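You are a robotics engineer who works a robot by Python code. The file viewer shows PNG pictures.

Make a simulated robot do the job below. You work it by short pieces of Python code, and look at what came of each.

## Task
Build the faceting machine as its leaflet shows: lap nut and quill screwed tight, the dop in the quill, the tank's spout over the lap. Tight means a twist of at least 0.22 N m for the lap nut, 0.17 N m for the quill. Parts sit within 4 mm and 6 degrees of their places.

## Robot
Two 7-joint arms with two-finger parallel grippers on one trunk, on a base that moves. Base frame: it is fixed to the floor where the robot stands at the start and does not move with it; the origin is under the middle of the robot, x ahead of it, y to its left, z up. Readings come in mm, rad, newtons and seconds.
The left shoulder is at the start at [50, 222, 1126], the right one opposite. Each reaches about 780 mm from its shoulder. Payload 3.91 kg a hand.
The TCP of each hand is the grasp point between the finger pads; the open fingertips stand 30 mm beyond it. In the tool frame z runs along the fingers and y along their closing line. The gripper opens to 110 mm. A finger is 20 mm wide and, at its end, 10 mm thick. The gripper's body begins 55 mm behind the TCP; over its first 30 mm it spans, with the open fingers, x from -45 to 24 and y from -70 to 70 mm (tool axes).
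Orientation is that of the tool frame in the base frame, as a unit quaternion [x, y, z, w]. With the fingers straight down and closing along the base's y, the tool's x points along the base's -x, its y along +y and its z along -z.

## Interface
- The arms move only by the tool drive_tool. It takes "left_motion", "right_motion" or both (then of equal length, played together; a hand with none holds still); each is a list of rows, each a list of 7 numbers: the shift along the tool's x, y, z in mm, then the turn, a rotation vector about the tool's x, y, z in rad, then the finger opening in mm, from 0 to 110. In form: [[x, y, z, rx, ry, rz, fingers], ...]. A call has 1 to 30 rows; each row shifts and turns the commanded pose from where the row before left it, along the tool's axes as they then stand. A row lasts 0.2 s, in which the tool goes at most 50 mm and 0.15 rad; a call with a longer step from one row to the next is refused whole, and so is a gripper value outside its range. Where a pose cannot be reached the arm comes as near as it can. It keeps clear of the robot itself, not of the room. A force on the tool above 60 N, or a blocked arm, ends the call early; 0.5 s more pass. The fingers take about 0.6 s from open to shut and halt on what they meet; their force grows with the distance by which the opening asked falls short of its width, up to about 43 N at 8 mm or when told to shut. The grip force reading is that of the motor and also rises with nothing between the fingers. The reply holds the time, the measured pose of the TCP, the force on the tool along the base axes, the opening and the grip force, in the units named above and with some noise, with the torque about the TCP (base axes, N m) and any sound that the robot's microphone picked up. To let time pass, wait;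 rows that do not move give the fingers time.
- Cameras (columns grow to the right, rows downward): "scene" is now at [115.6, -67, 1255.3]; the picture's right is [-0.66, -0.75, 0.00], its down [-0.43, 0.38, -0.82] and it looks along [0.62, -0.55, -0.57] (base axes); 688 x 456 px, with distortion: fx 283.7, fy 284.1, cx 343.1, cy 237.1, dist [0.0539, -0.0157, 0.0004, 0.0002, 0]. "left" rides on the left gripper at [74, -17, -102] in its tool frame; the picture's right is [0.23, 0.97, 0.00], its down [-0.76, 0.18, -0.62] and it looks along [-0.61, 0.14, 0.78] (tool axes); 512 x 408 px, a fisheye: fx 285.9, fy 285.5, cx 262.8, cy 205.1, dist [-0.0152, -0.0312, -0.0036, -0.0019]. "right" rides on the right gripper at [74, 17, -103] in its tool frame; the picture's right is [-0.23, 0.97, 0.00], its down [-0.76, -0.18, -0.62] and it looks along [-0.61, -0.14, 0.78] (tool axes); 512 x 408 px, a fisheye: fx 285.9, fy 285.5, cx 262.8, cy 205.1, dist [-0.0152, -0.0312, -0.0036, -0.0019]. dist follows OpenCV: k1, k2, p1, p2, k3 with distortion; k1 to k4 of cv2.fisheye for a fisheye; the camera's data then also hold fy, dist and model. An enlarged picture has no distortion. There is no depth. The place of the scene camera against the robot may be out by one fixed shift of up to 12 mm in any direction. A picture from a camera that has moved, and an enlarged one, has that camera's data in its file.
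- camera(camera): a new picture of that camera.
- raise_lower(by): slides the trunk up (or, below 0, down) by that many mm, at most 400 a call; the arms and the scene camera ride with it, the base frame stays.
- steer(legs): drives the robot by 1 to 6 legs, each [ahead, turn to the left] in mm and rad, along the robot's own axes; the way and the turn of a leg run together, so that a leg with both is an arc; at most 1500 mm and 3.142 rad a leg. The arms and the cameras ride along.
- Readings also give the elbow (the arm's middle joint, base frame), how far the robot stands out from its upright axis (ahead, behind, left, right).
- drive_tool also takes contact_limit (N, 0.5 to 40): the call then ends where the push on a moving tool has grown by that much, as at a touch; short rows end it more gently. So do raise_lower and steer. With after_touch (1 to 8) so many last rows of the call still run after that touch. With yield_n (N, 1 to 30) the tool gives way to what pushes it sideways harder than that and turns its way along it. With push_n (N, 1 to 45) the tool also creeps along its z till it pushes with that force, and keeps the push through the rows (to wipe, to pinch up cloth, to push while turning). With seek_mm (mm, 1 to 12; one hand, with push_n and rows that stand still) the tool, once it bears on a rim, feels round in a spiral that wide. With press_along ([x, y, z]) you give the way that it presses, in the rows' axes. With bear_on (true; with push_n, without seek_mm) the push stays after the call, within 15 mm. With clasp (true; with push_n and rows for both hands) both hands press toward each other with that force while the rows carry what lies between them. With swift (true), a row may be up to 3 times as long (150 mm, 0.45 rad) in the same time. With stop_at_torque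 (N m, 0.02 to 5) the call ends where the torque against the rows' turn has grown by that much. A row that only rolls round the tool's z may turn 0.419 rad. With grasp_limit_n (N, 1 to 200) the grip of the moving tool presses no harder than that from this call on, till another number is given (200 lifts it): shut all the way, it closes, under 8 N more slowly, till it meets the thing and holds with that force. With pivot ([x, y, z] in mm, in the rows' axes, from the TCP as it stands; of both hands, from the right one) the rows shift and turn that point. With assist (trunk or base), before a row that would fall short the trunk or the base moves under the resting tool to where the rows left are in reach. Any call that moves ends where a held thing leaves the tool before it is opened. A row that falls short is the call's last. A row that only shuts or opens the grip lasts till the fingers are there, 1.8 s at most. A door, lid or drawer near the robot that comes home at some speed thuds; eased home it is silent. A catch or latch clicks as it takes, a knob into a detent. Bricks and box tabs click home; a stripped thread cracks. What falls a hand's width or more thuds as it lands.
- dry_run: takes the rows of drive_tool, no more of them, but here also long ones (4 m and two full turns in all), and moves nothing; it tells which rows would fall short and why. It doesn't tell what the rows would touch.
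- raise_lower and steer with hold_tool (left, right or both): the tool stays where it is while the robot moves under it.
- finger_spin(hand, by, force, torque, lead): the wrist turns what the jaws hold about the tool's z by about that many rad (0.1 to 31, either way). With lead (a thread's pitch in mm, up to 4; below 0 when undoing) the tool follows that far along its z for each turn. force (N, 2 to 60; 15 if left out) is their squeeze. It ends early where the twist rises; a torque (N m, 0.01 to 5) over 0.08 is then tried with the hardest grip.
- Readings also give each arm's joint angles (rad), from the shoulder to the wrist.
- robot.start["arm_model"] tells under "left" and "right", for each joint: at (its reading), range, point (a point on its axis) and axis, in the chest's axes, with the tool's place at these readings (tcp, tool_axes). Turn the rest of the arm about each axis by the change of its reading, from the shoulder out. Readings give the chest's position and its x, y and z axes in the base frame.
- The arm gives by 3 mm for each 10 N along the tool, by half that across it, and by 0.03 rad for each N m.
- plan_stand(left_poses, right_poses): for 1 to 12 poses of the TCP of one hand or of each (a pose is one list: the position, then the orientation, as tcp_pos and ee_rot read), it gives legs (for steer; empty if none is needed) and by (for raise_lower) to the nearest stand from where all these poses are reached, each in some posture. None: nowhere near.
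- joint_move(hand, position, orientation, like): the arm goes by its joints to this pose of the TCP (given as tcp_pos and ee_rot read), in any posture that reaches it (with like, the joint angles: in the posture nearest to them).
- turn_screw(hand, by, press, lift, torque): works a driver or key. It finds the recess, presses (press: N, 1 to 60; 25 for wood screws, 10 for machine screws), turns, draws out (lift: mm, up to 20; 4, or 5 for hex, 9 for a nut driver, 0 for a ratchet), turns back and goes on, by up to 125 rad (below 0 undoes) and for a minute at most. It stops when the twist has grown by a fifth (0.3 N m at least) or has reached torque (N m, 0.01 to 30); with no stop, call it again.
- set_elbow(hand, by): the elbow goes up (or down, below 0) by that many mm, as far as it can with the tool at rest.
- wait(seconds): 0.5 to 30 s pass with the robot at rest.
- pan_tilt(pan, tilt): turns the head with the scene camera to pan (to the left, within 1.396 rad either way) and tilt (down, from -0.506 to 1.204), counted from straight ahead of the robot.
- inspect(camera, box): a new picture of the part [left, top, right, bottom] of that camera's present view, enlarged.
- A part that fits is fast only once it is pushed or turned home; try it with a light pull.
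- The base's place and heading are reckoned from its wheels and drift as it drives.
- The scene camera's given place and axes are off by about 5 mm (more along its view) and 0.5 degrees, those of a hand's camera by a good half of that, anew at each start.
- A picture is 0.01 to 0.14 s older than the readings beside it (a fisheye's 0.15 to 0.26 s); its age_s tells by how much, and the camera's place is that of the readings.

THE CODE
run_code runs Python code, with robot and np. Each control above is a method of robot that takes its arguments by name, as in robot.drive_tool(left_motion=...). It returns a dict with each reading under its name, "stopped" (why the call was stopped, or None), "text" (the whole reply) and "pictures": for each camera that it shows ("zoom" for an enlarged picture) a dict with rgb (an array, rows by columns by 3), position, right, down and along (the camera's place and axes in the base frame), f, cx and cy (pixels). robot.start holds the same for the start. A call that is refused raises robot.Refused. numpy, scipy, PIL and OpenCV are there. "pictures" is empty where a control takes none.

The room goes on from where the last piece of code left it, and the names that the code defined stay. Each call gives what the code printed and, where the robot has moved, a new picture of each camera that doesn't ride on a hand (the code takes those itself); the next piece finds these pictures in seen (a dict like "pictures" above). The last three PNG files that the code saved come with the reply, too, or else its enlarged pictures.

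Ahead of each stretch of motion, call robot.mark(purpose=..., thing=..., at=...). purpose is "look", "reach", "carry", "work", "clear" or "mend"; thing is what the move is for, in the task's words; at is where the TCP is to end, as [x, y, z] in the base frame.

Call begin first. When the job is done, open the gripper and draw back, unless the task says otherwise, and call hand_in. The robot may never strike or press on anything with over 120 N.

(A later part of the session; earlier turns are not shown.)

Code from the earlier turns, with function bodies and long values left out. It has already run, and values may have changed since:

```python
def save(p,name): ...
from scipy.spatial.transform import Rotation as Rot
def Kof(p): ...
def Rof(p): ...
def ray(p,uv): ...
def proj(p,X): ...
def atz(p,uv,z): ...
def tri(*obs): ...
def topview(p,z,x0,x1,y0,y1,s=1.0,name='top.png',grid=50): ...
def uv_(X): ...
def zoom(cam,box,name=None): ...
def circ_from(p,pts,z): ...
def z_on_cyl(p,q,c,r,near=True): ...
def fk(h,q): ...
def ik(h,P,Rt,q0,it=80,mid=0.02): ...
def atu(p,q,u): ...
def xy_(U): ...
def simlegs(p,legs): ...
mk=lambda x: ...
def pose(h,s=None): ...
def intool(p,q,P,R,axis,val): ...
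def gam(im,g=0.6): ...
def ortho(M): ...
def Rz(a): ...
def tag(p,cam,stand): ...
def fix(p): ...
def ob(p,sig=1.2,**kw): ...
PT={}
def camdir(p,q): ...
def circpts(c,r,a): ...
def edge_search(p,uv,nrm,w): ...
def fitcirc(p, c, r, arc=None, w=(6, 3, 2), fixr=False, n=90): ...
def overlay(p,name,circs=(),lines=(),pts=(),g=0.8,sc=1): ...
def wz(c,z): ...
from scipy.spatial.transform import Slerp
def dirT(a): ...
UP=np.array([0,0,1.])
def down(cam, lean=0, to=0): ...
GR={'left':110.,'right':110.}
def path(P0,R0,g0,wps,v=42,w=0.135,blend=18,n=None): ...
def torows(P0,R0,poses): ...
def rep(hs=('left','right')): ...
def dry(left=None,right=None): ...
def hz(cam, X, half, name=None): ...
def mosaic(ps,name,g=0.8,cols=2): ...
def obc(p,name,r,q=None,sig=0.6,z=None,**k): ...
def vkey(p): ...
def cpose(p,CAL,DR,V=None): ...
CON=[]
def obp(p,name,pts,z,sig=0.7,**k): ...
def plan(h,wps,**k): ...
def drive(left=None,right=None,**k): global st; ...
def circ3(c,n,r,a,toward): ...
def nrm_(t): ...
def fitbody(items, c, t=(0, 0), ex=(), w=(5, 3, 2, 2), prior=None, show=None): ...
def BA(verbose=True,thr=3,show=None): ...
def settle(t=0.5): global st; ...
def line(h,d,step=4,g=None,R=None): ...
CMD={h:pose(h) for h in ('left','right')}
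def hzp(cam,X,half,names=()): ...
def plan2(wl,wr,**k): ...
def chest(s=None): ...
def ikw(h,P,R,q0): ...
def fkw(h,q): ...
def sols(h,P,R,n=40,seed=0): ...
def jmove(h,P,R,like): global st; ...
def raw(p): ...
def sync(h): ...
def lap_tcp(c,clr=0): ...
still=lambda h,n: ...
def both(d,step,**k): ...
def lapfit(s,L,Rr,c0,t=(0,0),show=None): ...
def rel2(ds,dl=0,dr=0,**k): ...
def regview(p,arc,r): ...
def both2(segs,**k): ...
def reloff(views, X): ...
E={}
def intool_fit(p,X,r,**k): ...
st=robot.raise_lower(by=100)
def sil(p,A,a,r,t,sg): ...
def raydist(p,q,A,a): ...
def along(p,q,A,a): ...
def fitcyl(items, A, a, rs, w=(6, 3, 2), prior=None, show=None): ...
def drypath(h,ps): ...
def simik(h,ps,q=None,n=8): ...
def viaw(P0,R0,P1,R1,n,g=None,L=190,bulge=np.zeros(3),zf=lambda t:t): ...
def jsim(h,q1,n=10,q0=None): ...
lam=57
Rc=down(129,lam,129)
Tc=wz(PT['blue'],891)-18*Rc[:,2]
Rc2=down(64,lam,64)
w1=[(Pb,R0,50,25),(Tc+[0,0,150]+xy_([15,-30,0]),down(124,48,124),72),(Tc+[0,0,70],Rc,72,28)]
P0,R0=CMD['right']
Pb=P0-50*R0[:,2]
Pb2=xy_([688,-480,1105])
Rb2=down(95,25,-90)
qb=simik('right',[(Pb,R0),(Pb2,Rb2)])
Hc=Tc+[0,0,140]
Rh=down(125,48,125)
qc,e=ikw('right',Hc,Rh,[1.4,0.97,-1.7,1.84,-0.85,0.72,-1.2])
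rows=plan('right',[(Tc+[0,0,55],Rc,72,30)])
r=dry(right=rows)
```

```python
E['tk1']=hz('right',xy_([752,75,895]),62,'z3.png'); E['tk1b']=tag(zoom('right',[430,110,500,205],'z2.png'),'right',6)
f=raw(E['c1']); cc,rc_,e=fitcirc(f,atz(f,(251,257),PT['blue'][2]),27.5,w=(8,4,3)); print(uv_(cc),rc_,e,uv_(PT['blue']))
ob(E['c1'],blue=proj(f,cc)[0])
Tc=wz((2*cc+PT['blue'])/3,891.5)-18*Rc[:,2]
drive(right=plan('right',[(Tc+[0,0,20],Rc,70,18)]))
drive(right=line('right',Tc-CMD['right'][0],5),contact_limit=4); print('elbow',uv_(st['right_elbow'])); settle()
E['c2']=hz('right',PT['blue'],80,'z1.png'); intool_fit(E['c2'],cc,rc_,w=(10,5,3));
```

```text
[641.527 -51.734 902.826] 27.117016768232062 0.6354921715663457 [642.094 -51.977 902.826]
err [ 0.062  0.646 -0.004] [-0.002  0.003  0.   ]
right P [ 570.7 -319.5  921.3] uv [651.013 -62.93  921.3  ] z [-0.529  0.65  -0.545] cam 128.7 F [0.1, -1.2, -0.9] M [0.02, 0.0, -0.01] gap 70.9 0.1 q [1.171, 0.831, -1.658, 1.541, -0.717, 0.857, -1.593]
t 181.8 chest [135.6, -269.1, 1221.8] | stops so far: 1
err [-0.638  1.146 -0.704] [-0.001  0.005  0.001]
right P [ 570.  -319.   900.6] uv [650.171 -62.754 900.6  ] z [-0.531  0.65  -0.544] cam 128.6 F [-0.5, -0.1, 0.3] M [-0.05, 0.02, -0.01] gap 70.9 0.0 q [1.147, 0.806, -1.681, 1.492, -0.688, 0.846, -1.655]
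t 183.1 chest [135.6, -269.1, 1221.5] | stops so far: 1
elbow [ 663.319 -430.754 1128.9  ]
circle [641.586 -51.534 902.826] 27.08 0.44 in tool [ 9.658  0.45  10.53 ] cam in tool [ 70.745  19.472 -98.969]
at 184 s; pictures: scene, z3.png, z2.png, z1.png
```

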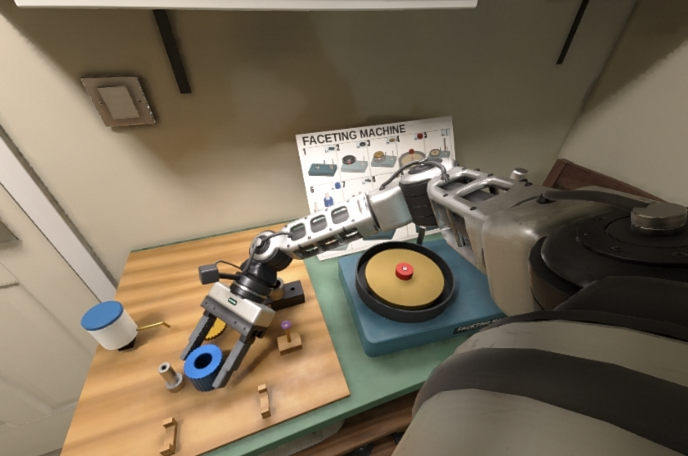

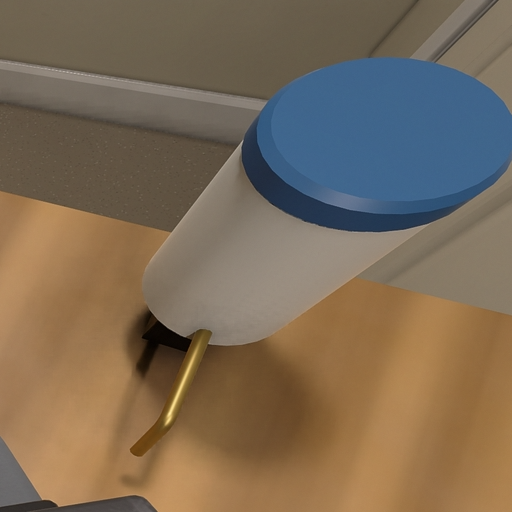

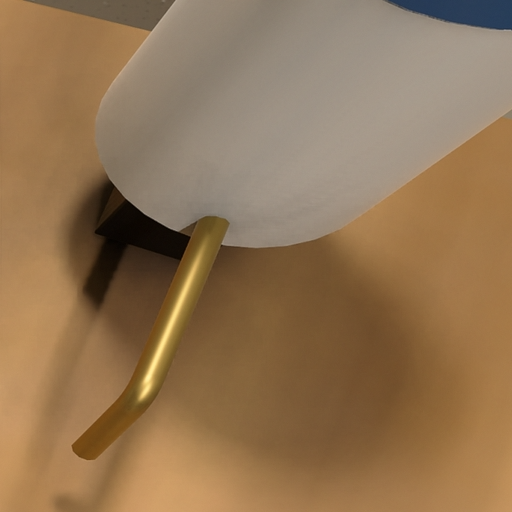

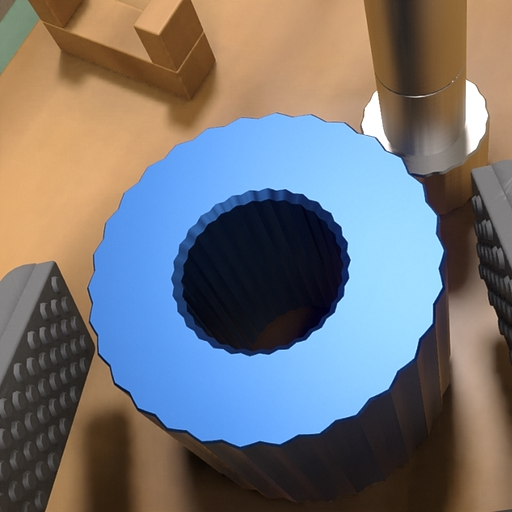

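```python
drive(right=[[0,0.4,0,0,0,0,0]],grasp_limit_n=35); assert 48<st['right_finger_gap']<58
Tc2=wz(PT['sock'],891+942.3-858.5)-17*Rc2[:,2]
w2=[(Tc+[0,0,80],Rc,0,25),(Tc2+[0,0,225]+xy_([0,260,0]),down(95,lam,95)),(Tc2+[0,0,225],Rc2,0,38),(Tc2+[0,0,200],Rc2,0,18)]
rows=plan('right',w2); r=dry(right=rows); simik('right',[(x[0],x[1]) for x in w2]+[(Tc2,Rc2)]); assert 'every row' in r['text']
robot.mark(purpose='carry',thing='blue collar',at=list(Tc2))
drive(right=rows); settle(); rep(['right']); print('elbow',uv_(st['right_elbow']))
MT=wz(PT['sock'],1120)
E['c3']=hz('right',MT+[0,0,50],80,'z1.png'); E['c3s']=hz('scene',MT+[0,0,15],60,'z2.png'); save(E['c3']['full'],'r.png')
```

```text
err [-0.824  1.14  -0.504] [-0.002  0.002 -0.003]
right P [ 570.2 -318.9  900.8] uv [650.314 -62.582 900.8  ] z [-0.526  0.652 -0.546] cam 128.7 F [-0.1, 0.5, -0.5] M [0.04, -0.03, -0.02] gap 55.3 31.9 q [1.147, 0.806, -1.681, 1.492, -0.688, 0.845, -1.655]
t 184.4 chest [135.6, -269.1, 1221.5] | stops so far: 1
DRY 23 every row is in reach
[ 1.321  0.891 -1.68   1.658 -0.706  0.878 -1.467] 0.001 elbow [ 666. -450. 1169.] wrist [ 752. -187. 1085.]
[ 1.703  1.945 -1.345  1.936 -0.613  1.418 -1.04 ] 0.0 elbow [ 452. -650. 1214.] wrist [ 696. -531. 1313.]
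[ 1.681  2.218 -1.255  1.349 -0.726  1.718 -1.217] 0.0 elbow [ 370. -656. 1210.] wrist [ 612. -776. 1313.]
[ 1.719  2.242 -1.343  1.373 -0.736  1.682 -1.265] 0.0 elbow [ 364. -656. 1201.] wrist [ 612. -776. 1288.]
[ 2.009  2.311 -1.977  1.288 -0.829  1.461 -1.675] 0.0 elbow [ 360. -643. 1135.] wrist [ 612. -776. 1088.]
err [-0.188 -0.487 -0.559] [0.003 0.003 0.001]
right P [ 369.7 -854.1 1183.5] uv [ 682.05  -633.224 1183.5  ] z [ 0.365  0.755 -0.545] cam 63.7 F [-0.1, 0.0, -2.7] M [-0.06, 0.03, -0.02] gap 55.3 31.1 q [1.696, 2.241, -1.342, 1.358, -0.717, 1.681, -1.279]
t 189.5 chest [135.8, -267.2, 1221.1] | stops so far: 1
right P [ 369.7 -854.1 1183.7] uv [ 682.05  -633.224 1183.7  ] z [ 0.365  0.755 -0.545] cam 63.7 F [0.5, 0.6, -2.7] M [-0.03, 0.05, -0.02] gap 55.3 31.2 q [1.695, 2.239, -1.342, 1.358, -0.717, 1.681, -1.279]
t 190.0 chest [135.7, -267.3, 1221.3] | stops so far: 1
elbow [ 362.709 -652.954 1205.7  ]
at 190 s; pictures: scene, z1.png, z2.png, r.png
```

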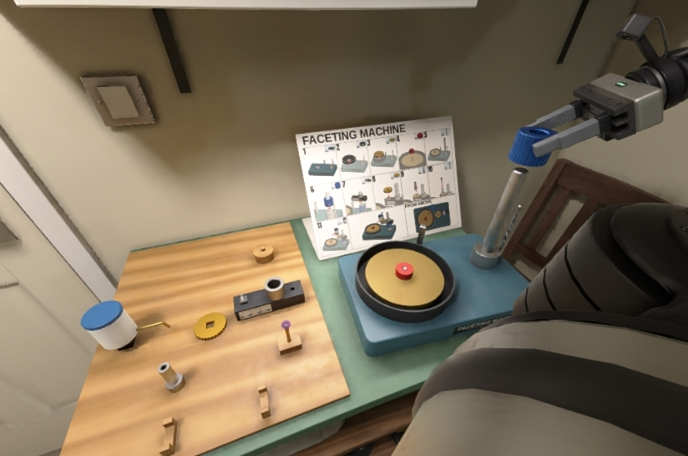

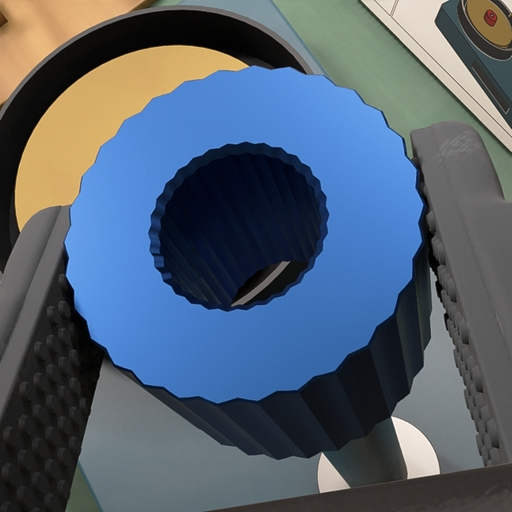

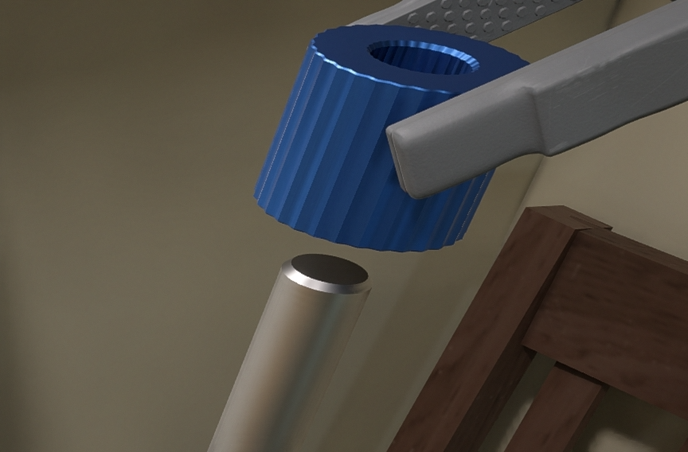

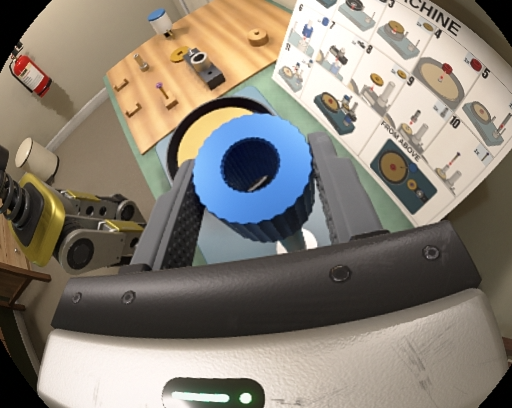

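```python
E['c3m']=hz('scene',wz(PT['sock'],1020),80)
fh=fix(E['c3']); fs=fix(E['c3s']); fm=fix(E['c3m'])
X,e=tri((fh,(239,226)),(fs,(424,58))); print('collar top',uv_(X),e)
xc=fitbody([(fh,lambda e:(0,e[0]),None),(fs,lambda e:(0,e[0]),[(-170,10)]),(fs,lambda e:(-e[1],e[0]+0.4),[(-70,70)]),(fh,lambda e:(-e[1],e[0]+0.4),[(-50,50)])],X,ex=[27.1,44],w=(6,4,3))
c,r,e=circ_from(fs,[(291,263),(320,254),(368,275),(340,284)],1120); mt,r,e=fitcirc(fs,c,r,w=(2,2)); print('mast top',uv_(mt),r,e)
A_,a_,r_=fitcyl([(fs,5,70,0),(fm,70,165,0,(1,))],mt,-UP,[12.5],w=(4,2),prior=lambda A,a,r:np.r_[(A+178*a-PT['sock'])[:2]*10,(A-mt)[:2]*3])
print('sock in view',uv_(fitcirc(fm,PT['sock'],26,arc=[(-110,110)],w=(4,2))[0]),uv_(fitcirc(fh,PT['sock'],26.5,arc=[(-130,-60),(60,130)],w=(5,3))[0]))
ims=[overlay(fh,None,[(xc[:3],27.1),(mt,10.5),(mt-[0,0,2],12.5),(PT['sock'],26.5)],sc=2,g=0.6)]; mosaic(ims,'z1.png',cols=1)
overlay(fm,'z2.png',[(PT['sock'],12.5),(wz(PT['sock'],1118),12.5),(PT['sock'],26)]);
```

```text
collar top [ 688.086 -620.573 1185.267] [0.8, 0.8]
fit c [ 380.403 -844.516 1185.4  ] uv [ 687.993 -620.144 1185.4  ] tilt uv deg [-0.131 -0.16 ] ex [26.763 44.89 ] med 0.4508512274605364
mast top [ 691.492 -623.631 1120.   ] 10.46822066550363 0.08329844743655615
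cyl [ 691.479 -623.643 1120.   ] [-0.015  0.022 -1.   ] [12.561] med 0.08481336240931886
sock in view [ 688.94  -619.801  942.284] [ 689.297 -620.202  942.284]
at 190 s; pictures: z1.png, z2.png
```

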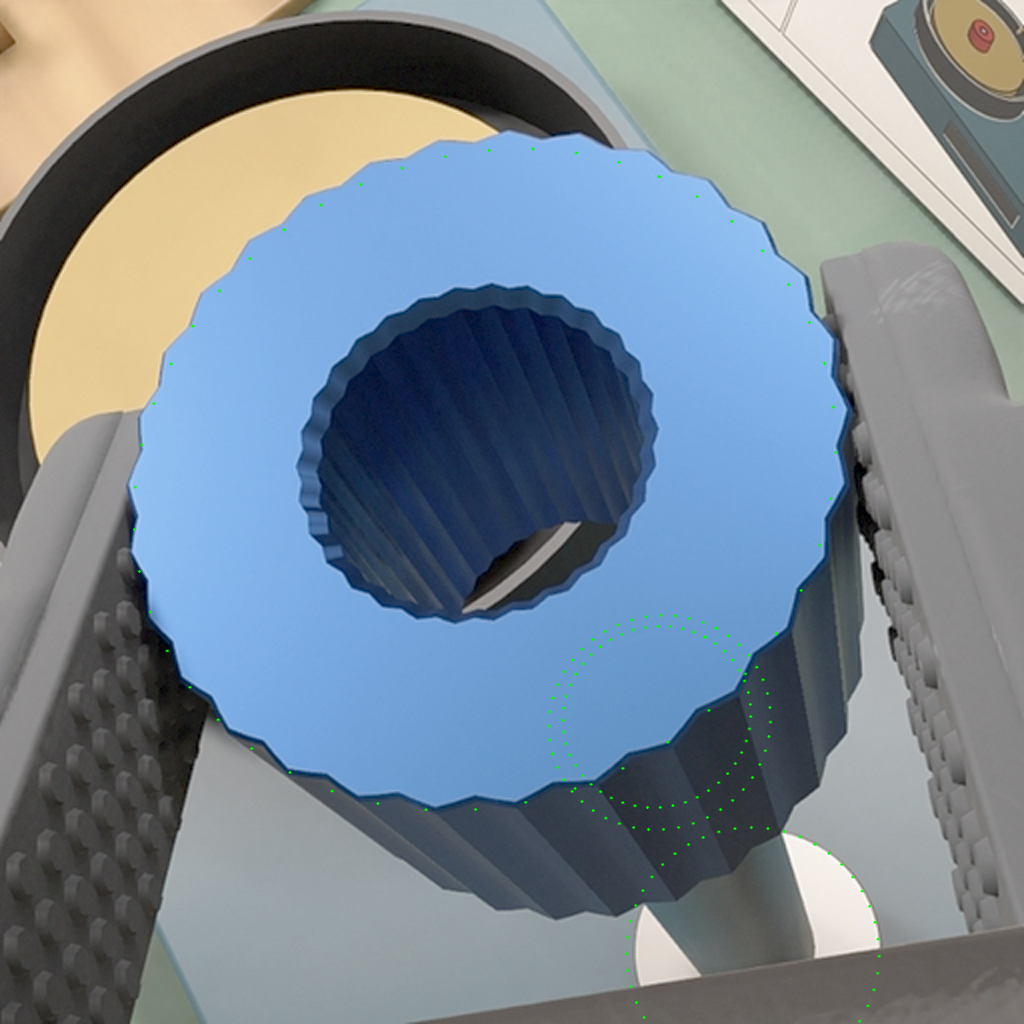

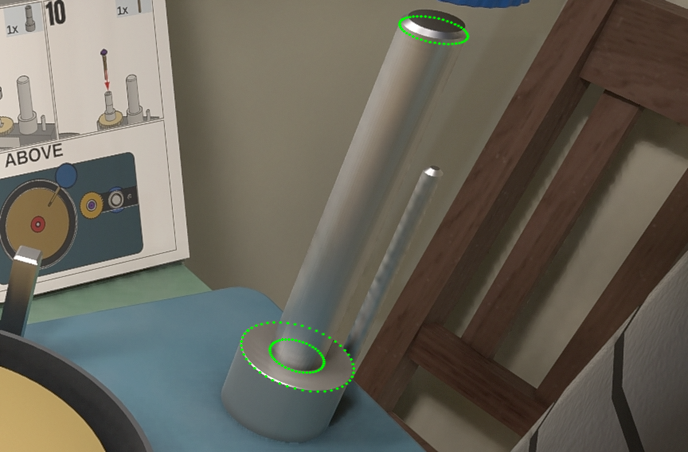

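```python
print(uv_(atz(fs,proj(fs,mt)[0],1122.3)))
drive(right=line('right',xy_([0.6,0.1,-10]),11)+line('right',[0,0,-192],7),contact_limit=7); settle(); rep(['right'])
E['c4s']=hz('scene',wz(PT['sock'],1000),70,'z2.png'); E['c4']=hz('right',wz(PT['sock'],1000),90); save(E['c4']['full'],'r.png')
```

```text
[ 687.94  -619.109 1122.3  ]
right P [ 370.8 -854.7  985. ] uv [ 683.299 -633.331  985.   ] z [ 0.368  0.756 -0.542] cam 63.9 F [3.1, -0.1, -0.4] M [-0.04, 0.01, -0.06] gap 55.3 30.8 q [1.991, 2.299, -1.986, 1.271, -0.801, 1.457, -1.695]
t 199.0 chest [137.4, -269.3, 1224.4] | stops so far: 1 | stopped in row 29 (right hand): the force on the tool changed by as much as was asked; the commanded pose now lies on the row's line, as far along as the tool got
right P [ 370.8 -854.7  985. ] uv [ 683.299 -633.331  985.   ] z [ 0.367  0.756 -0.542] cam 63.8 F [3.8, -0.7, -0.2] M [-0.05, -0.03, -0.07] gap 55.3 31.7 q [1.991, 2.299, -1.986, 1.271, -0.801, 1.457, -1.695]
t 199.5 chest [137.4, -269.3, 1224.4] | stops so far: 1
at 200 s; pictures: scene, z2.png, r.png
```

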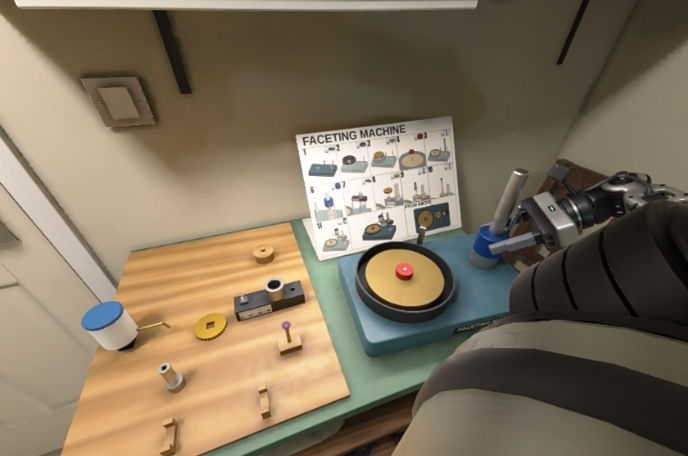

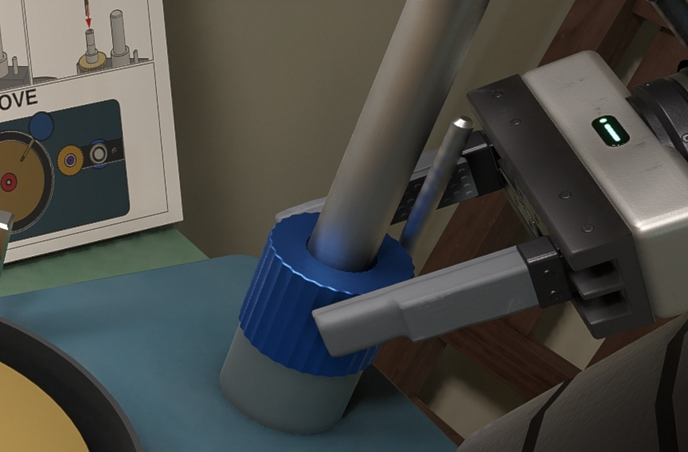

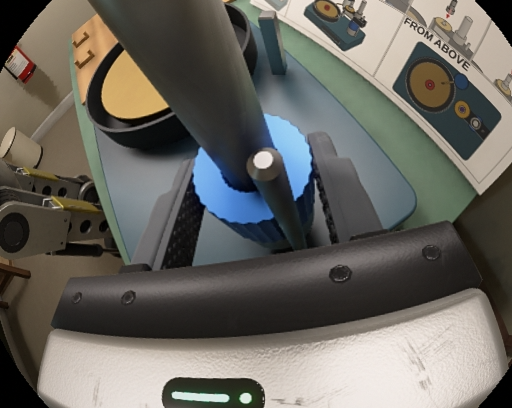

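```python
E['rod']=hz('right',PT['rod'],45,'z1.png')
ob(E['c4s'],rod=(465.5,119.5))
f=fix(E['rod']); c,r,e=fitcirc(f,atz(fix(E['rod']['full']),(263.5,160),1045.4),2.2,w=(6,3,2)); print(uv_(c),r,e); ob(E['rod'],rod=proj(f,c)[0])
f=fix(E['c4']); c,r,e=fitcirc(f,wz(PT['sock'],987.2),27,arc=[(-130,-30),(60,160)],w=(8,4,3)); print('collar',uv_(c),r,e); ob(E['c4'],sig=2,col=proj(f,c)[0])
f=fix(E['c4s']); c,r,e=fitcirc(f,wz(PT['sock'],987.2),27,arc=[(-140,10),(70,110)],w=(5,3,2)); print('collar',uv_(c),r,e); ob(E['c4s'],col=proj(f,c)[0])
CON.append(lambda P:(P['col']-P['sock'])[:2]/0.4)
BA(False,show=['sock','rod','col','bush','hhole','hstud','stud'])
ang=lambda v:float(np.degrees(np.arctan2(*uv_(v)[[1,0]])))
print('rod dir',ang(PT['rod']-PT['col']),np.linalg.norm((PT['rod']-PT['col'])[:2]),'machine',ang(PT['sock']-PT['stud']),ang(PT['rod']-PT['stud']),'head',ang(PT['hFR']+PT['hBR']-PT['hFL']-PT['hBL']),ang(PT['hhole']-PT['hstud']),np.linalg.norm((PT['hhole']-PT['bush'])[:2]))
```

```text
[ 687.028 -655.483 1045.4  ] 1.9885622001069572 0.019094721897464195
collar [ 688.214 -622.001  987.2  ] 26.843163858774922 0.8968831011167534
collar [ 687.875 -619.552  987.2  ] 27.4153785934026 0.4355579892348058
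rms 0.5165579871610007
bush [ 619.941 -467.604  915.296] [ 755.673 -178.714  915.296] [0.5 0.5 0.5]
col [ 380.453 -845.214  985.705] [ 688.32  -620.763  985.705] [0.7 0.7 0.9]
hhole [ 607.024 -499.066  887.512] [ 756.504 -212.714  887.512] [0.6 0.6 0.5]
hstud [ 643.509 -410.515  908.822] [ 754.284 -116.967  908.822] [0.6 0.5 0.5]
rod [ 365.531 -875.948 1044.816] [ 687.022 -654.903 1044.816] [0.7 0.6 0.6]
sock [ 380.492 -845.132  941.647] [ 688.323 -620.673  941.647] [0.7 0.7 0.7]
stud [ 455.969 -665.269  948.62 ] [ 685.07  -425.641  948.62 ] [0.6 0.5 0.4]
rod dir -92.17774325549803 34.164748127771354 machine -89.04432031525756 -89.51208828916474 head -88.81064583726017 -88.67199090133359 34.01001937088063
at 200 s; pictures: z1.png
```

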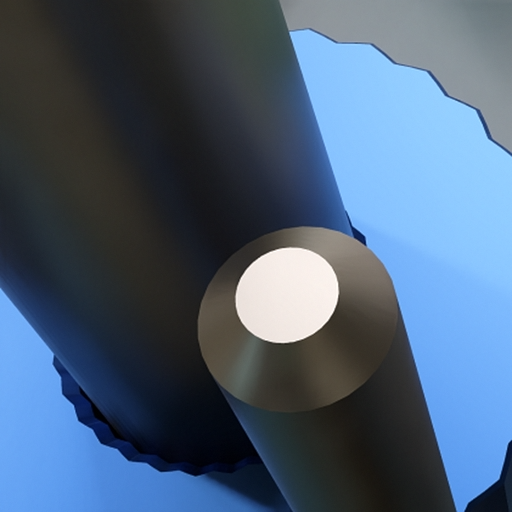

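```python
ha=-88.75; hb=-91.8; lh=22
Rh1=down(ha+180,lh,ha); Th=wz(PT['bush'],876.5)-41*dirT(ha)-20*Rh1[:,2]
MA=(PT['sock']+PT['col'])/2
Rh2=down(hb+180,lh,hb); Th2=wz(MA,876.5+986.5-858.5)-41*dirT(hb)-20*Rh2[:,2]
sync('right'); P0,R0=CMD['right']
w1=[(P0+[0,0,70]-12*dirT(70),R0,75,30),(P0+[0,0,185]-12*dirT(70),down(68,45,64),75),(xy_([700,-500,1170]),down(78,20,64),65),(Th+[0,0,120],Rh1,58),(Th+[0,0,55],Rh1,58,25)]
w2=[(Th+[0,0,70],Rh1,0,25),(Th2+[0,0,175]+xy_([15,130,0]),None),(Th2+[0,0,175],Rh2,0,30),(Th2+[0,0,150],Rh2,0,15)]
ps=[(x[0],x[1] if x[1] is not None else Rh1) for x in w1+[(Th,Rh1)]+w2+[(Th2,Rh2)]]
drypath('right',ps); simik('right',ps); GR['right']=75; rows=plan('right',w1); dry(right=rows);
```

```text
DRY 11 right hand would fall short: row 8, 9, 10, 11 (row 8: joint 3, 6 at its end (1 is at the shoulder); short by 53.0 mm and 0.0 rad; another posture of the arm reaches the last pose; with assist the robot looks for a place from which the rows are in reach)
[ 1.867  2.298 -1.763  1.317 -0.77   1.546 -1.574] 0.001 elbow [ 357. -649. 1167.] wrist [ 610. -788. 1158.]
[ 1.596  2.241 -1.3    1.393 -0.855  1.687 -1.357] 0.0 elbow [ 365. -656. 1225.] wrist [ 620. -765. 1304.]
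[ 1.354  2.091 -1.033  1.924 -1.121  1.584 -0.907] 0.0 elbow [ 413. -653. 1263.] wrist [ 672. -558. 1349.]
[ 1.423  0.526 -1.451  1.408 -1.783  1.97  -0.21 ] 0.001 elbow [ 684. -340. 1187.] wrist [ 753.  -59. 1191.]
[ 1.321  0.506 -1.503  1.355 -1.856  1.847 -0.222] 0.0 elbow [ 679. -336. 1159.] wrist [ 753.  -59. 1126.]
[ 1.237  0.469 -1.544  1.268 -1.914  1.738 -0.243] 0.0 elbow [ 672. -329. 1135.] wrist [ 753.  -59. 1071.]
[ 1.344  0.513 -1.491  1.372 -1.84   1.876 -0.218] 0.0 elbow [ 681. -338. 1165.] wrist [ 753.  -59. 1141.]
[ 2.829  1.268 -2.536  1.939 -1.414  1.976 -0.6  ] 0.271 elbow [ 570. -578. 1314.] wrist [ 725. -339. 1363.]
[ 2.937  1.294 -2.536  1.433 -1.642  1.976 -1.085] 0.707 elbow [ 561. -586. 1311.] wrist [ 795. -465. 1432.]
[ 2.937  1.387 -2.536  1.49  -1.722  1.976 -1.068] 0.686 elbow [ 560. -595. 1285.] wrist [ 795. -473. 1402.]
[ 1.253  1.972 -1.444  2.059 -1.843  1.604 -0.895] 0.0 elbow [ 451. -648. 1257.] wrist [ 692. -501. 1199.]
DRY 23 every row is in reach
at 200 s; pictures: scene
```

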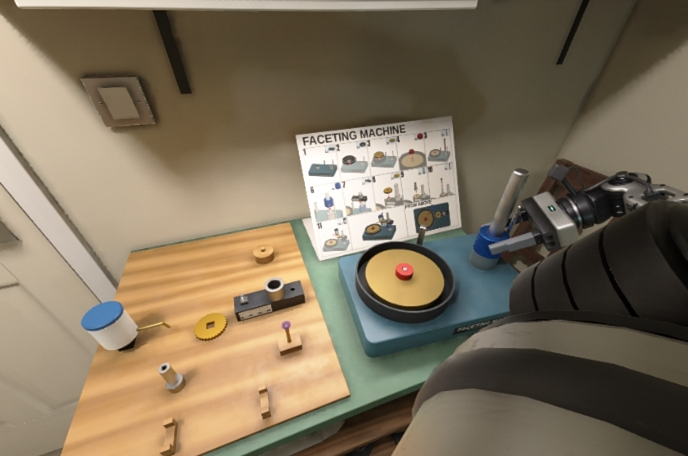

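```python
for nm,P,R in (('hover',Th2+[0,0,150],Rh2),('pre',Th2+[0,0,160]+xy_([0,90,0]),Rh2),('seat',Th2,Rh2)):
    print(nm)
    for o in sorted([o for o in sols('right',P,R,80) if o[0][5]>0 and o[2][1]<-450],key=lambda o:o[2][2]): print(o[0],round(o[1],2),o[2])
pre=[(x[0],x[1]) for x in w1]+[(Th,Rh1)]
for mid in ([(Th2+[0,0,100]+xy_([0,150,0]),down(90,0,0)),(Th2+[0,0,175]+xy_([0,70,0]),down(90,10,-90))],
            [(Th2+[0,0,20]+xy_([-20,120,0]),Rh2),(Th2+[0,0,160]+xy_([-20,90,0]),Rh2)],
            [(Th2+[0,0,20]+xy_([-70,90,0]),Rh2),(Th2+[0,0,160]+xy_([-70,0,0]),Rh2)]):
    ps=pre+[(Th+[0,0,70],Rh1)]+mid+[(Th2+[0,0,160],Rh2),(Th2,Rh2)]
    drypath('right',ps); simik('right',ps);
```

```text
hover
[ 1.089  2.    -0.825  1.969 -1.606  1.977 -1.043] 0.03 [ 448.644 -643.694 1287.629]
[ 1.009  2.034 -0.786  1.968 -1.574  1.929 -1.042] 0.08 [ 444.483 -641.422 1300.346]
[ 1.001  2.037 -0.783  1.968 -1.572  1.924 -1.042] 0.08 [ 444.15  -641.15  1301.591]
[ 0.37   2.493 -0.709  1.969 -1.176  1.322 -1.16 ] 0.07 [ 425.046 -557.392 1443.61 ]
[ 0.359  2.503 -0.711  1.968 -1.165  1.309 -1.166] 0.06 [ 425.438 -554.441 1446.189]
[ 0.33   2.531 -0.72   1.969 -1.137  1.276 -1.183] 0.03 [ 426.296 -546.5   1452.826]
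pre
[ 0.569  1.937 -0.298  2.06  -1.409  1.977 -0.724] 0.03 [ 496.349 -619.768 1319.826]
[ 0.561  1.947 -0.296  2.059 -1.404  1.967 -0.725] 0.04 [ 495.365 -619.202 1322.442]
[ 0.558  1.95  -0.297  2.06  -1.402  1.964 -0.726] 0.04 [ 494.929 -619.028 1323.371]
[ 0.259  2.452 -0.391  2.06  -1.107  1.446 -0.895] 0.11 [ 452.782 -547.081 1446.39 ]
[ 0.232  2.502 -0.409  2.059 -1.071  1.396 -0.921] 0.06 [ 450.363 -535.409 1456.46 ]
seat
[-0.956  1.094  1.093  2.059 -2.112  1.974 -1.057] 0.03 [ 444.951 -640.995 1147.134]
[-0.968  1.096  1.101  2.06  -2.108  1.969 -1.053] 0.04 [ 444.71  -641.492 1148.796]
[ 2.089  2.027 -1.992  2.059 -2.073  1.931 -1.03 ] 0.08 [ 444.466 -644.395 1160.426]
[-1.108  1.125  1.183  2.06  -2.054  1.907 -1.017] 0.04 [ 444.287 -645.958 1167.728]
[-1.122  1.127  1.191  2.059 -2.049  1.901 -1.014] 0.03 [ 444.258 -646.319 1169.563]
[ 1.57   1.97  -1.658  2.059 -1.919  1.724 -0.934] 0.28 [ 446.496 -651.053 1222.683]
[ 1.268  1.971 -1.454  2.059 -1.847  1.609 -0.897] 0.4 [ 450.402 -648.571 1255.73 ]
[ 0.101  2.282 -0.851  2.06  -1.47   0.944 -0.836] 0.28 [ 502.568 -564.521 1407.597]
[-0.237  2.506 -0.832  2.059 -1.188  0.612 -0.954] 0.06 [ 541.864 -487.746 1445.426]
[ 2.852  0.596  2.303  2.059 -1.116  0.556 -0.999] 0.12 [ 549.125 -472.771 1448.525]
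DRY 11 every row is in reach
[ 1.867  2.298 -1.763  1.317 -0.77   1.546 -1.574] 0.001 elbow [ 357. -649. 1167.] wrist [ 610. -788. 1158.]
[ 1.596  2.241 -1.3    1.393 -0.855  1.687 -1.357] 0.0 elbow [ 365. -656. 1225.] wrist [ 620. -765. 1304.]
[ 1.354  2.091 -1.033  1.924 -1.121  1.584 -0.907] 0.0 elbow [ 413. -653. 1263.] wrist [ 672. -558. 1349.]
[ 1.423  0.526 -1.451  1.408 -1.783  1.97  -0.21 ] 0.001 elbow [ 684. -340. 1187.] wrist [ 753.  -59. 1191.]
[ 1.321  0.506 -1.503  1.355 -1.856  1.847 -0.222] 0.0 elbow [ 679. -336. 1159.] wrist [ 753.  -59. 1126.]
[ 1.237  0.469 -1.544  1.268 -1.914  1.738 -0.243] 0.0 elbow [ 672. -329. 1135.] wrist [ 753.  -59. 1071.]
[ 1.344  0.513 -1.491  1.372 -1.84   1.876 -0.218] 0.0 elbow [ 681. -338. 1165.] wrist [ 753.  -59. 1141.]
[ 1.477  1.754 -1.161  2.125 -1.385  1.83  -0.646] 0.0 elbow [ 507. -632. 1236.] wrist [ 690. -422. 1313.]
[ 0.937  1.936 -0.548  1.963 -1.341  1.975 -0.899] 0.0 elbow [ 472. -636. 1295.] wrist [ 690. -469. 1385.]
[ 0.927  2.065 -0.717  1.953 -1.534  1.908 -1.053] 0.001 elbow [ 442. -638. 1314.] wrist [ 692. -501. 1359.]
[ 0.89   2.009 -1.209  2.059 -1.756  1.451 -0.859] 0.0 elbow [ 459. -639. 1299.] wrist [ 692. -501. 1199.]
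DRY 11 every row is in reach
[ 1.867  2.298 -1.763  1.317 -0.77   1.546 -1.574] 0.001 elbow [ 357. -649. 1167.] wrist [ 610. -788. 1158.]
[ 1.596  2.241 -1.3    1.393 -0.855  1.687 -1.357] 0.0 elbow [ 365. -656. 1225.] wrist [ 620. -765. 1304.]
[ 1.354  2.091 -1.033  1.924 -1.121  1.584 -0.907] 0.0 elbow [ 413. -653. 1263.] wrist [ 672. -558. 1349.]
[ 1.423  0.526 -1.451  1.408 -1.783  1.97  -0.21 ] 0.001 elbow [ 684. -340. 1187.] wrist [ 753.  -59. 1191.]
[ 1.321  0.506 -1.503  1.355 -1.856  1.847 -0.222] 0.0 elbow [ 679. -336. 1159.] wrist [ 753.  -59. 1126.]
[ 1.237  0.469 -1.544  1.268 -1.914  1.738 -0.243] 0.0 elbow [ 672. -329. 1135.] wrist [ 753.  -59. 1071.]
[ 1.344  0.513 -1.491  1.372 -1.84   1.876 -0.218] 0.0 elbow [ 681. -338. 1165.] wrist [ 753.  -59. 1141.]
[ 1.358  1.712 -1.395  2.268 -1.744  1.869 -0.477] 0.0 elbow [ 520. -626. 1232.] wrist [ 672. -381. 1219.]
[ 0.673  1.973 -0.379  2.133 -1.373  1.976 -0.696] 0.0 elbow [ 482. -625. 1322.] wrist [ 672. -411. 1359.]
[ 0.834  2.122 -0.688  1.953 -1.487  1.833 -1.058] 0.002 elbow [ 436. -632. 1333.] wrist [ 692. -501. 1359.]
[ 0.8    2.025 -1.155  2.059 -1.732  1.409 -0.852] 0.0 elbow [ 461. -635. 1310.] wrist [ 692. -501. 1199.]
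DRY 11 every row is in reach
[ 1.867  2.298 -1.763  1.317 -0.77   1.546 -1.574] 0.001 elbow [ 357. -649. 1167.] wrist [ 610. -788. 1158.]
[ 1.596  2.241 -1.3    1.393 -0.855  1.687 -1.357] 0.0 elbow [ 365. -656. 1225.] wrist [ 620. -765. 1304.]
[ 1.354  2.091 -1.033  1.924 -1.121  1.584 -0.907] 0.0 elbow [ 413. -653. 1263.] wrist [ 672. -558. 1349.]
[ 1.423  0.526 -1.451  1.408 -1.783  1.97  -0.21 ] 0.001 elbow [ 684. -340. 1187.] wrist [ 753.  -59. 1191.]
[ 1.321  0.506 -1.503  1.355 -1.856  1.847 -0.222] 0.0 elbow [ 679. -336. 1159.] wrist [ 753.  -59. 1126.]
[ 1.237  0.469 -1.544  1.268 -1.914  1.738 -0.243] 0.0 elbow [ 672. -329. 1135.] wrist [ 753.  -59. 1071.]
[ 1.344  0.513 -1.491  1.372 -1.84   1.876 -0.218] 0.0 elbow [ 681. -338. 1165.] wrist [ 753.  -59. 1141.]
[ 1.331  1.937 -1.404  2.44  -1.747  1.804 -0.517] 0.0 elbow [ 459. -647. 1249.] wrist [ 622. -411. 1219.]
[ 1.197  2.223 -0.865  2.186 -1.482  1.972 -1.028] 0.0 elbow [ 381. -647. 1298.] wrist [ 622. -501. 1359.]
[ 1.029  2.016 -0.76   1.953 -1.578  1.976 -1.052] 0.002 elbow [ 448. -642. 1296.] wrist [ 692. -501. 1359.]
[ 0.978  1.997 -1.264  2.059 -1.778  1.491 -0.867] 0.0 elbow [ 456. -642. 1288.] wrist [ 692. -501. 1199.]
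at 200 s; pictures: scene
```

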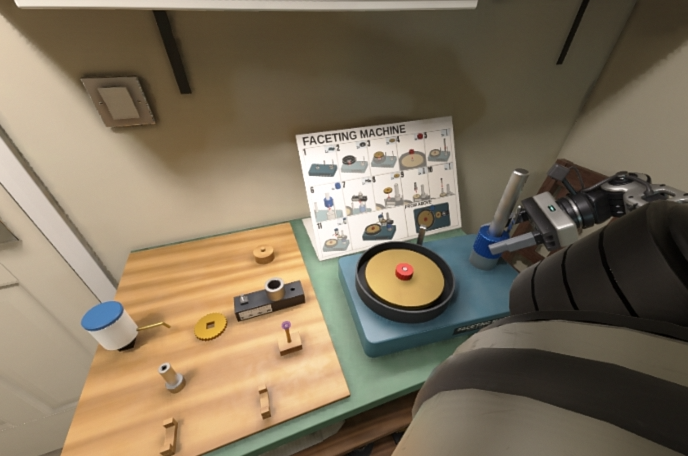

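```python
def boxpts(x0,x1,y0,y1,z0,z1,s=5):
    g=np.stack(np.meshgrid(*[np.linspace(a,b,max(2,int(abs(b-a)/s)+1)) for a,b in ((x0,x1),(y0,y1),(z0,z1))],indexing='ij'),-1); m=np.ones(g.shape[:3],bool); m[1:-1,1:-1,1:-1]=False; return g[m]
_a=np.linspace(0,2*np.pi,40)
BODY=np.vstack([boxpts(-26,26,-62,62,-103,-55),boxpts(-47,-24,-22,22,-100,-55),boxpts(55,100,-3,40,-130,-88)]+[np.c_[46*np.cos(_a),46*np.sin(_a),np.full(40,z)] for z in range(-240,-100,10)])
def handpts(g): return np.vstack([BODY]+[boxpts(-10,10,s*g/2,s*(g/2+t),z0,z1,4) for s in (1,-1) for t,z0,z1 in ((10,5,30),(16,-55,5))])
OB={}
def obst(n,c,r,top): OB[n]=(np.array(c[:2]),r,top)
def clear(ps,extra=None,skip=()):
    best={}
    for i in range(len(ps)-1):
        sl=Slerp([0,1],Rot.from_matrix([ps[i][1],ps[i+1][1]]))
        for t in (0,.25,.5,.75,1):
            H=handpts(ps[i][2]+(ps[i+1][2]-ps[i][2])*t); H=H if extra is None else np.vstack([H,extra]); W=ps[i][0]+(ps[i+1][0]-ps[i][0])*t+H@sl(t).as_matrix().T
            for n,(c,r,top) in OB.items():
                if n in skip: continue
                dr=np.linalg.norm(W[:,:2]-c,axis=1)-r; dz=W[:,2]-top; d=np.where((dr>0)&(dz>0),np.hypot(dr,dz),np.maximum(dr,dz)).min()
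                if d<best.get(n,(1e9,))[0]: best[n]=(round(float(d),1),i)
    print('clear',{k:v for k,v in best.items() if v[0]<40}); return min(v[0] for v in best.values())
obst('mast',MA,12.5,1122);obst('rod',PT['rod'],4,1045);obst('collar',MA,27.5,987);obst('pan',PT['stud'],95,939);obst('nut',PT['stud'],17,949);obst('post',PT['post'],8,973)
obst('dop',PT['gem'],8,927);obst('bush',PT['bush'],19.3,916);obst('hstud',PT['hstud'],5,909);obst('quill',PT['quill'],9,916);obst('tank',xy_([755,95,0]),28,955)
w1=[(P0+[0,0,70]-10*dirT(70),R0,75,30),(P0+[0,0,195]-10*dirT(70),down(66,50,64),75),(xy_([700,-500,1175]),down(78,22,64),65),(Th+[0,0,105],down(ha+180,14,ha),58),(Th+[0,0,55],Rh1,58,25)]
c=clear(path(P0,R0,75,w1)); rows=plan('right',w1); r=dry(right=rows); assert 'every row' in r['text'] and c>6
robot.mark(purpose='clear',thing='blue collar',at=list(w1[1][0]))
drive(right=[[0,0,0,0,0,0,75]],grasp_limit_n=200)
robot.mark(purpose='reach',thing='head',at=list(Th))
drive(right=rows); settle(); print('elbow',uv_(st['right_elbow']))
E['h1']=hz('right',(PT['bush']+PT['hstud'])/2-[0,0,10],85,'z1.png'); save(E['h1']['full'],'r.png')
```

```text
clear {'mast': (22.6, 0), 'rod': (11.9, 0), 'collar': (8.7, 0), 'bush': (23.2, 21), 'hstud': (29.3, 21)}
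DRY 23 every row is in reach
err [-2.2 -0.4  0.1] [-0.001 -0.002 -0.   ]
right P [ 368.6 -855.1  985.1] uv [ 681.445 -634.582  985.1  ] z [ 0.368  0.756 -0.542] cam 63.9 F [0.4, 0.1, -0.1] M [0.0, -0.02, -0.03] gap 75.4 0.1 q [1.99, 2.3, -1.984, 1.271, -0.801, 1.459, -1.696]
t 200.1 chest [137.0, -269.2, 1224.4] | stops so far: 1
err [-1.975 -0.106 -2.744] [-0.001  0.003  0.003]
right P [ 636.5 -422.9  947.3] uv [ 752.85  -131.125  947.3  ] z [ 0.007 -0.377 -0.926] cam 91.5 F [0.0, -0.1, 0.2] M [0.01, -0.04, 0.01] gap 59.2 0.1 q [1.368, 0.508, -1.58, 1.356, -1.801, 1.808, -0.213]
t 205.1 chest [137.0, -269.2, 1224.2] | stops so far: 1
elbow [ 678.16  -333.028 1165.6  ]
at 206 s; pictures: scene, z1.png, r.png
```

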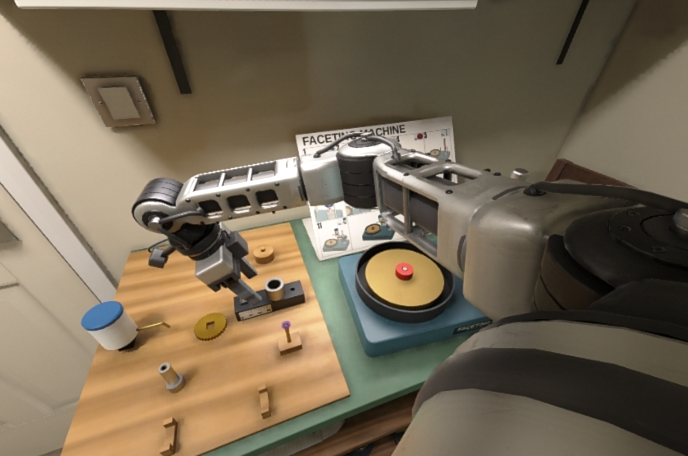

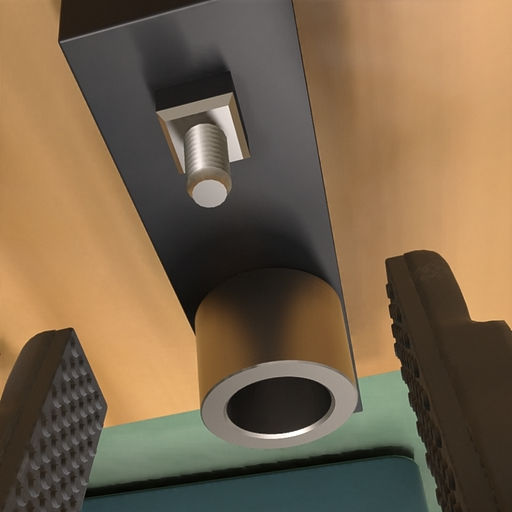

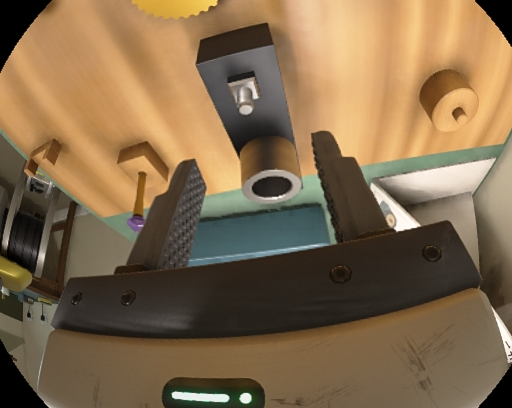

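```python
f=raw(E['h1']); ds=[]
for n,q in dict(hstud=(209.5,193.5),hFL=(59,41),hBR=(364,409),bush=(280,408)).items():
    d=atz(f,q,PT[n][2])-PT[n]; ds.append(d); print(n,uv_(d))
ob(E['h1'],hstud=(209.5,193.5),hFL=(59,41),hBR=(364,409))
dm=np.mean(ds[:2],0); err=pose('right')[0]-CMD['right'][0]; print(uv_(dm),uv_(err)); assert np.linalg.norm(dm)<4
Tg=Th+dm*0.7-err*0.8
robot.mark(purpose='reach',thing='head',at=list(Th))
drive(right=plan('right',[(Tg+[0,0,25],Rh1,56,18),(Tg,Rh1,54,16)])+[[0,0,0,0,0,0,0]]); settle()
E['h2']=hz('right',(PT['bush']+PT['hstud'])/2-[0,0,10],95,'z1.png'); save(E['h2']['full'],'r.png')
```

```text
hstud [-2.033  0.937  0.   ]
hFL [-2.242  1.658  0.   ]
hBR [-0.892  1.464  0.   ]
bush [-1.732  0.442  0.   ]
[-2.137  1.298  0.   ] [-1.846 -0.708 -2.744]
err [-2.55   0.235 -1.739] [-0.004  0.001  0.007]
right P [ 636.5 -421.2  895.5] uv [ 752.166 -129.569  895.5  ] z [ 0.011 -0.379 -0.925] cam 91.6 F [-1.2, 0.2, 0.7] M [-0.14, 0.05, 0.04] gap 39.8 42.8 q [1.285, 0.468, -1.618, 1.271, -1.859, 1.707, -0.234]
t 207.8 chest [136.9, -269.2, 1224.2] | stops so far: 1
at 208 s; pictures: scene, z1.png, r.png
```

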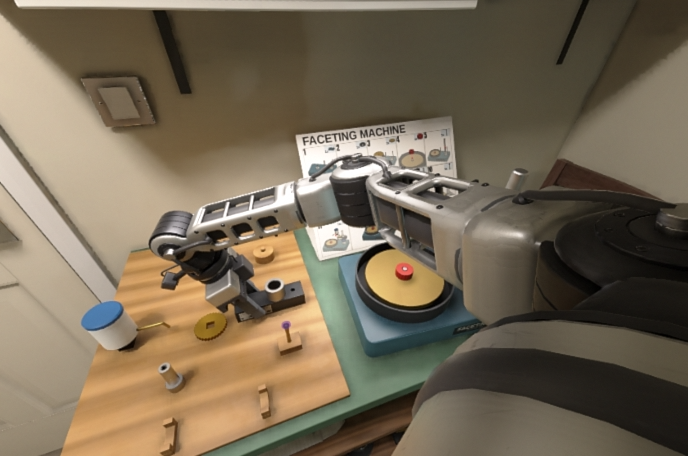

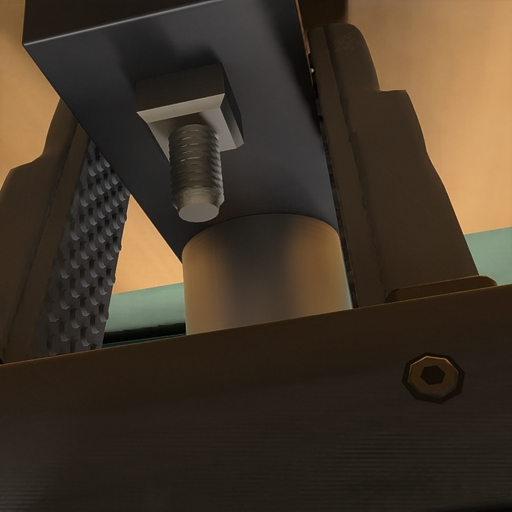

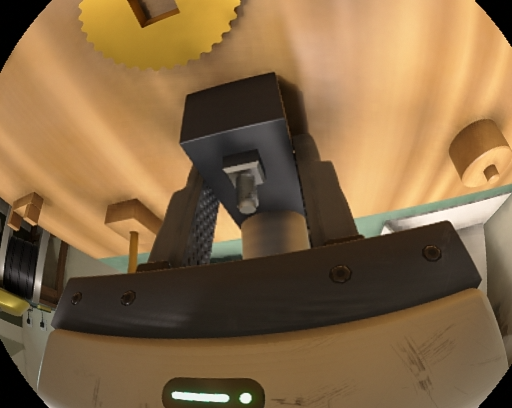

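```python
Pg,Rg=pose('right'); stH=st
f=raw(E['h2']); hs=atz(f,(199,212),PT['hstud'][2]); print(uv_(hs-PT['hstud']))
Hb=wz(hs,858.5)+61.8*dirT(ha)   # bore centre at the bar's bottom
Rhead=np.array([dirT(ha),dirT(ha+90),UP]).T
headT=(np.vstack([boxpts(-81,55,-20,20,0,29),boxpts(-19,19,-19,19,29,57)])@Rhead.T+Hb-Pg)@Rg
HbT=Rg.T@(Hb-Pg); Th2=wz(MA,986.5)-Rh2@HbT; print(uv_(Th2))
w2=[(Th+[0,0,85],Rh1,0,25),(Th2+[0,0,95]+xy_([5,190,0]),down(90,4,-90),0,36),(Th2+[0,0,178]+xy_([0,85,0]),down(90,10,-90),0,30),(Th2+[0,0,165],Rh2,0,24),(Th2+[0,0,151],Rh2,0,14)]
c=clear(path(*CMD['right'],0,w2),headT,skip=('bush','hstud')); rows=plan('right',w2); r=dry(right=rows); assert 'every row' in r['text'] and c>10
robot.mark(purpose='carry',thing='head',at=list(Th2))
drive(right=rows); settle(); rep(['right']); print('elbow',uv_(st['right_elbow']))
E['h3s']=hz('scene',wz(MA,1150),80,'z2.png'); E['h3']=hz('right',wz(MA,1000),60,'z1.png'); save(E['h3']['full'],'r.png')
E['h3b']=hz('right',pose('right')[0]+pose('right')[1]@Rg.T@(hs-[0,0,15]-Pg),60)
```

```text
[-3.249 -1.385  0.   ]
[ 691.136 -570.394 1023.727]
clear {'mast': (15.5, 21)}
DRY 23 every row is in reach
err [-2.093  0.233  0.373] [ 0.     0.002 -0.001]
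right P [ 401.2 -800.  1175.1] uv [ 689.126 -571.023 1175.1  ] z [-0.014 -0.375 -0.927] cam 88.2 F [0.2, -0.3, -4.2] M [0.15, -0.1, 0.02] gap 39.7 43.4 q [0.656, 2.236, -0.663, 1.96, -1.393, 1.663, -1.066]
t 213.9 chest [137.1, -268.8, 1222.0] | stops so far: 1
right P [ 401.4 -800.5 1174.6] uv [ 689.51 -571.4  1174.6 ] z [-0.012 -0.376 -0.927] cam 88.2 F [0.0, 0.7, -4.2] M [0.13, -0.03, 0.0] gap 39.7 43.3 q [0.656, 2.234, -0.665, 1.958, -1.395, 1.662, -1.066]
t 214.5 chest [137.1, -268.8, 1222.0] | stops so far: 1
elbow [ 431.471 -616.295 1368.8  ]
at 214 s; pictures: scene, z2.png, z1.png, r.png
```

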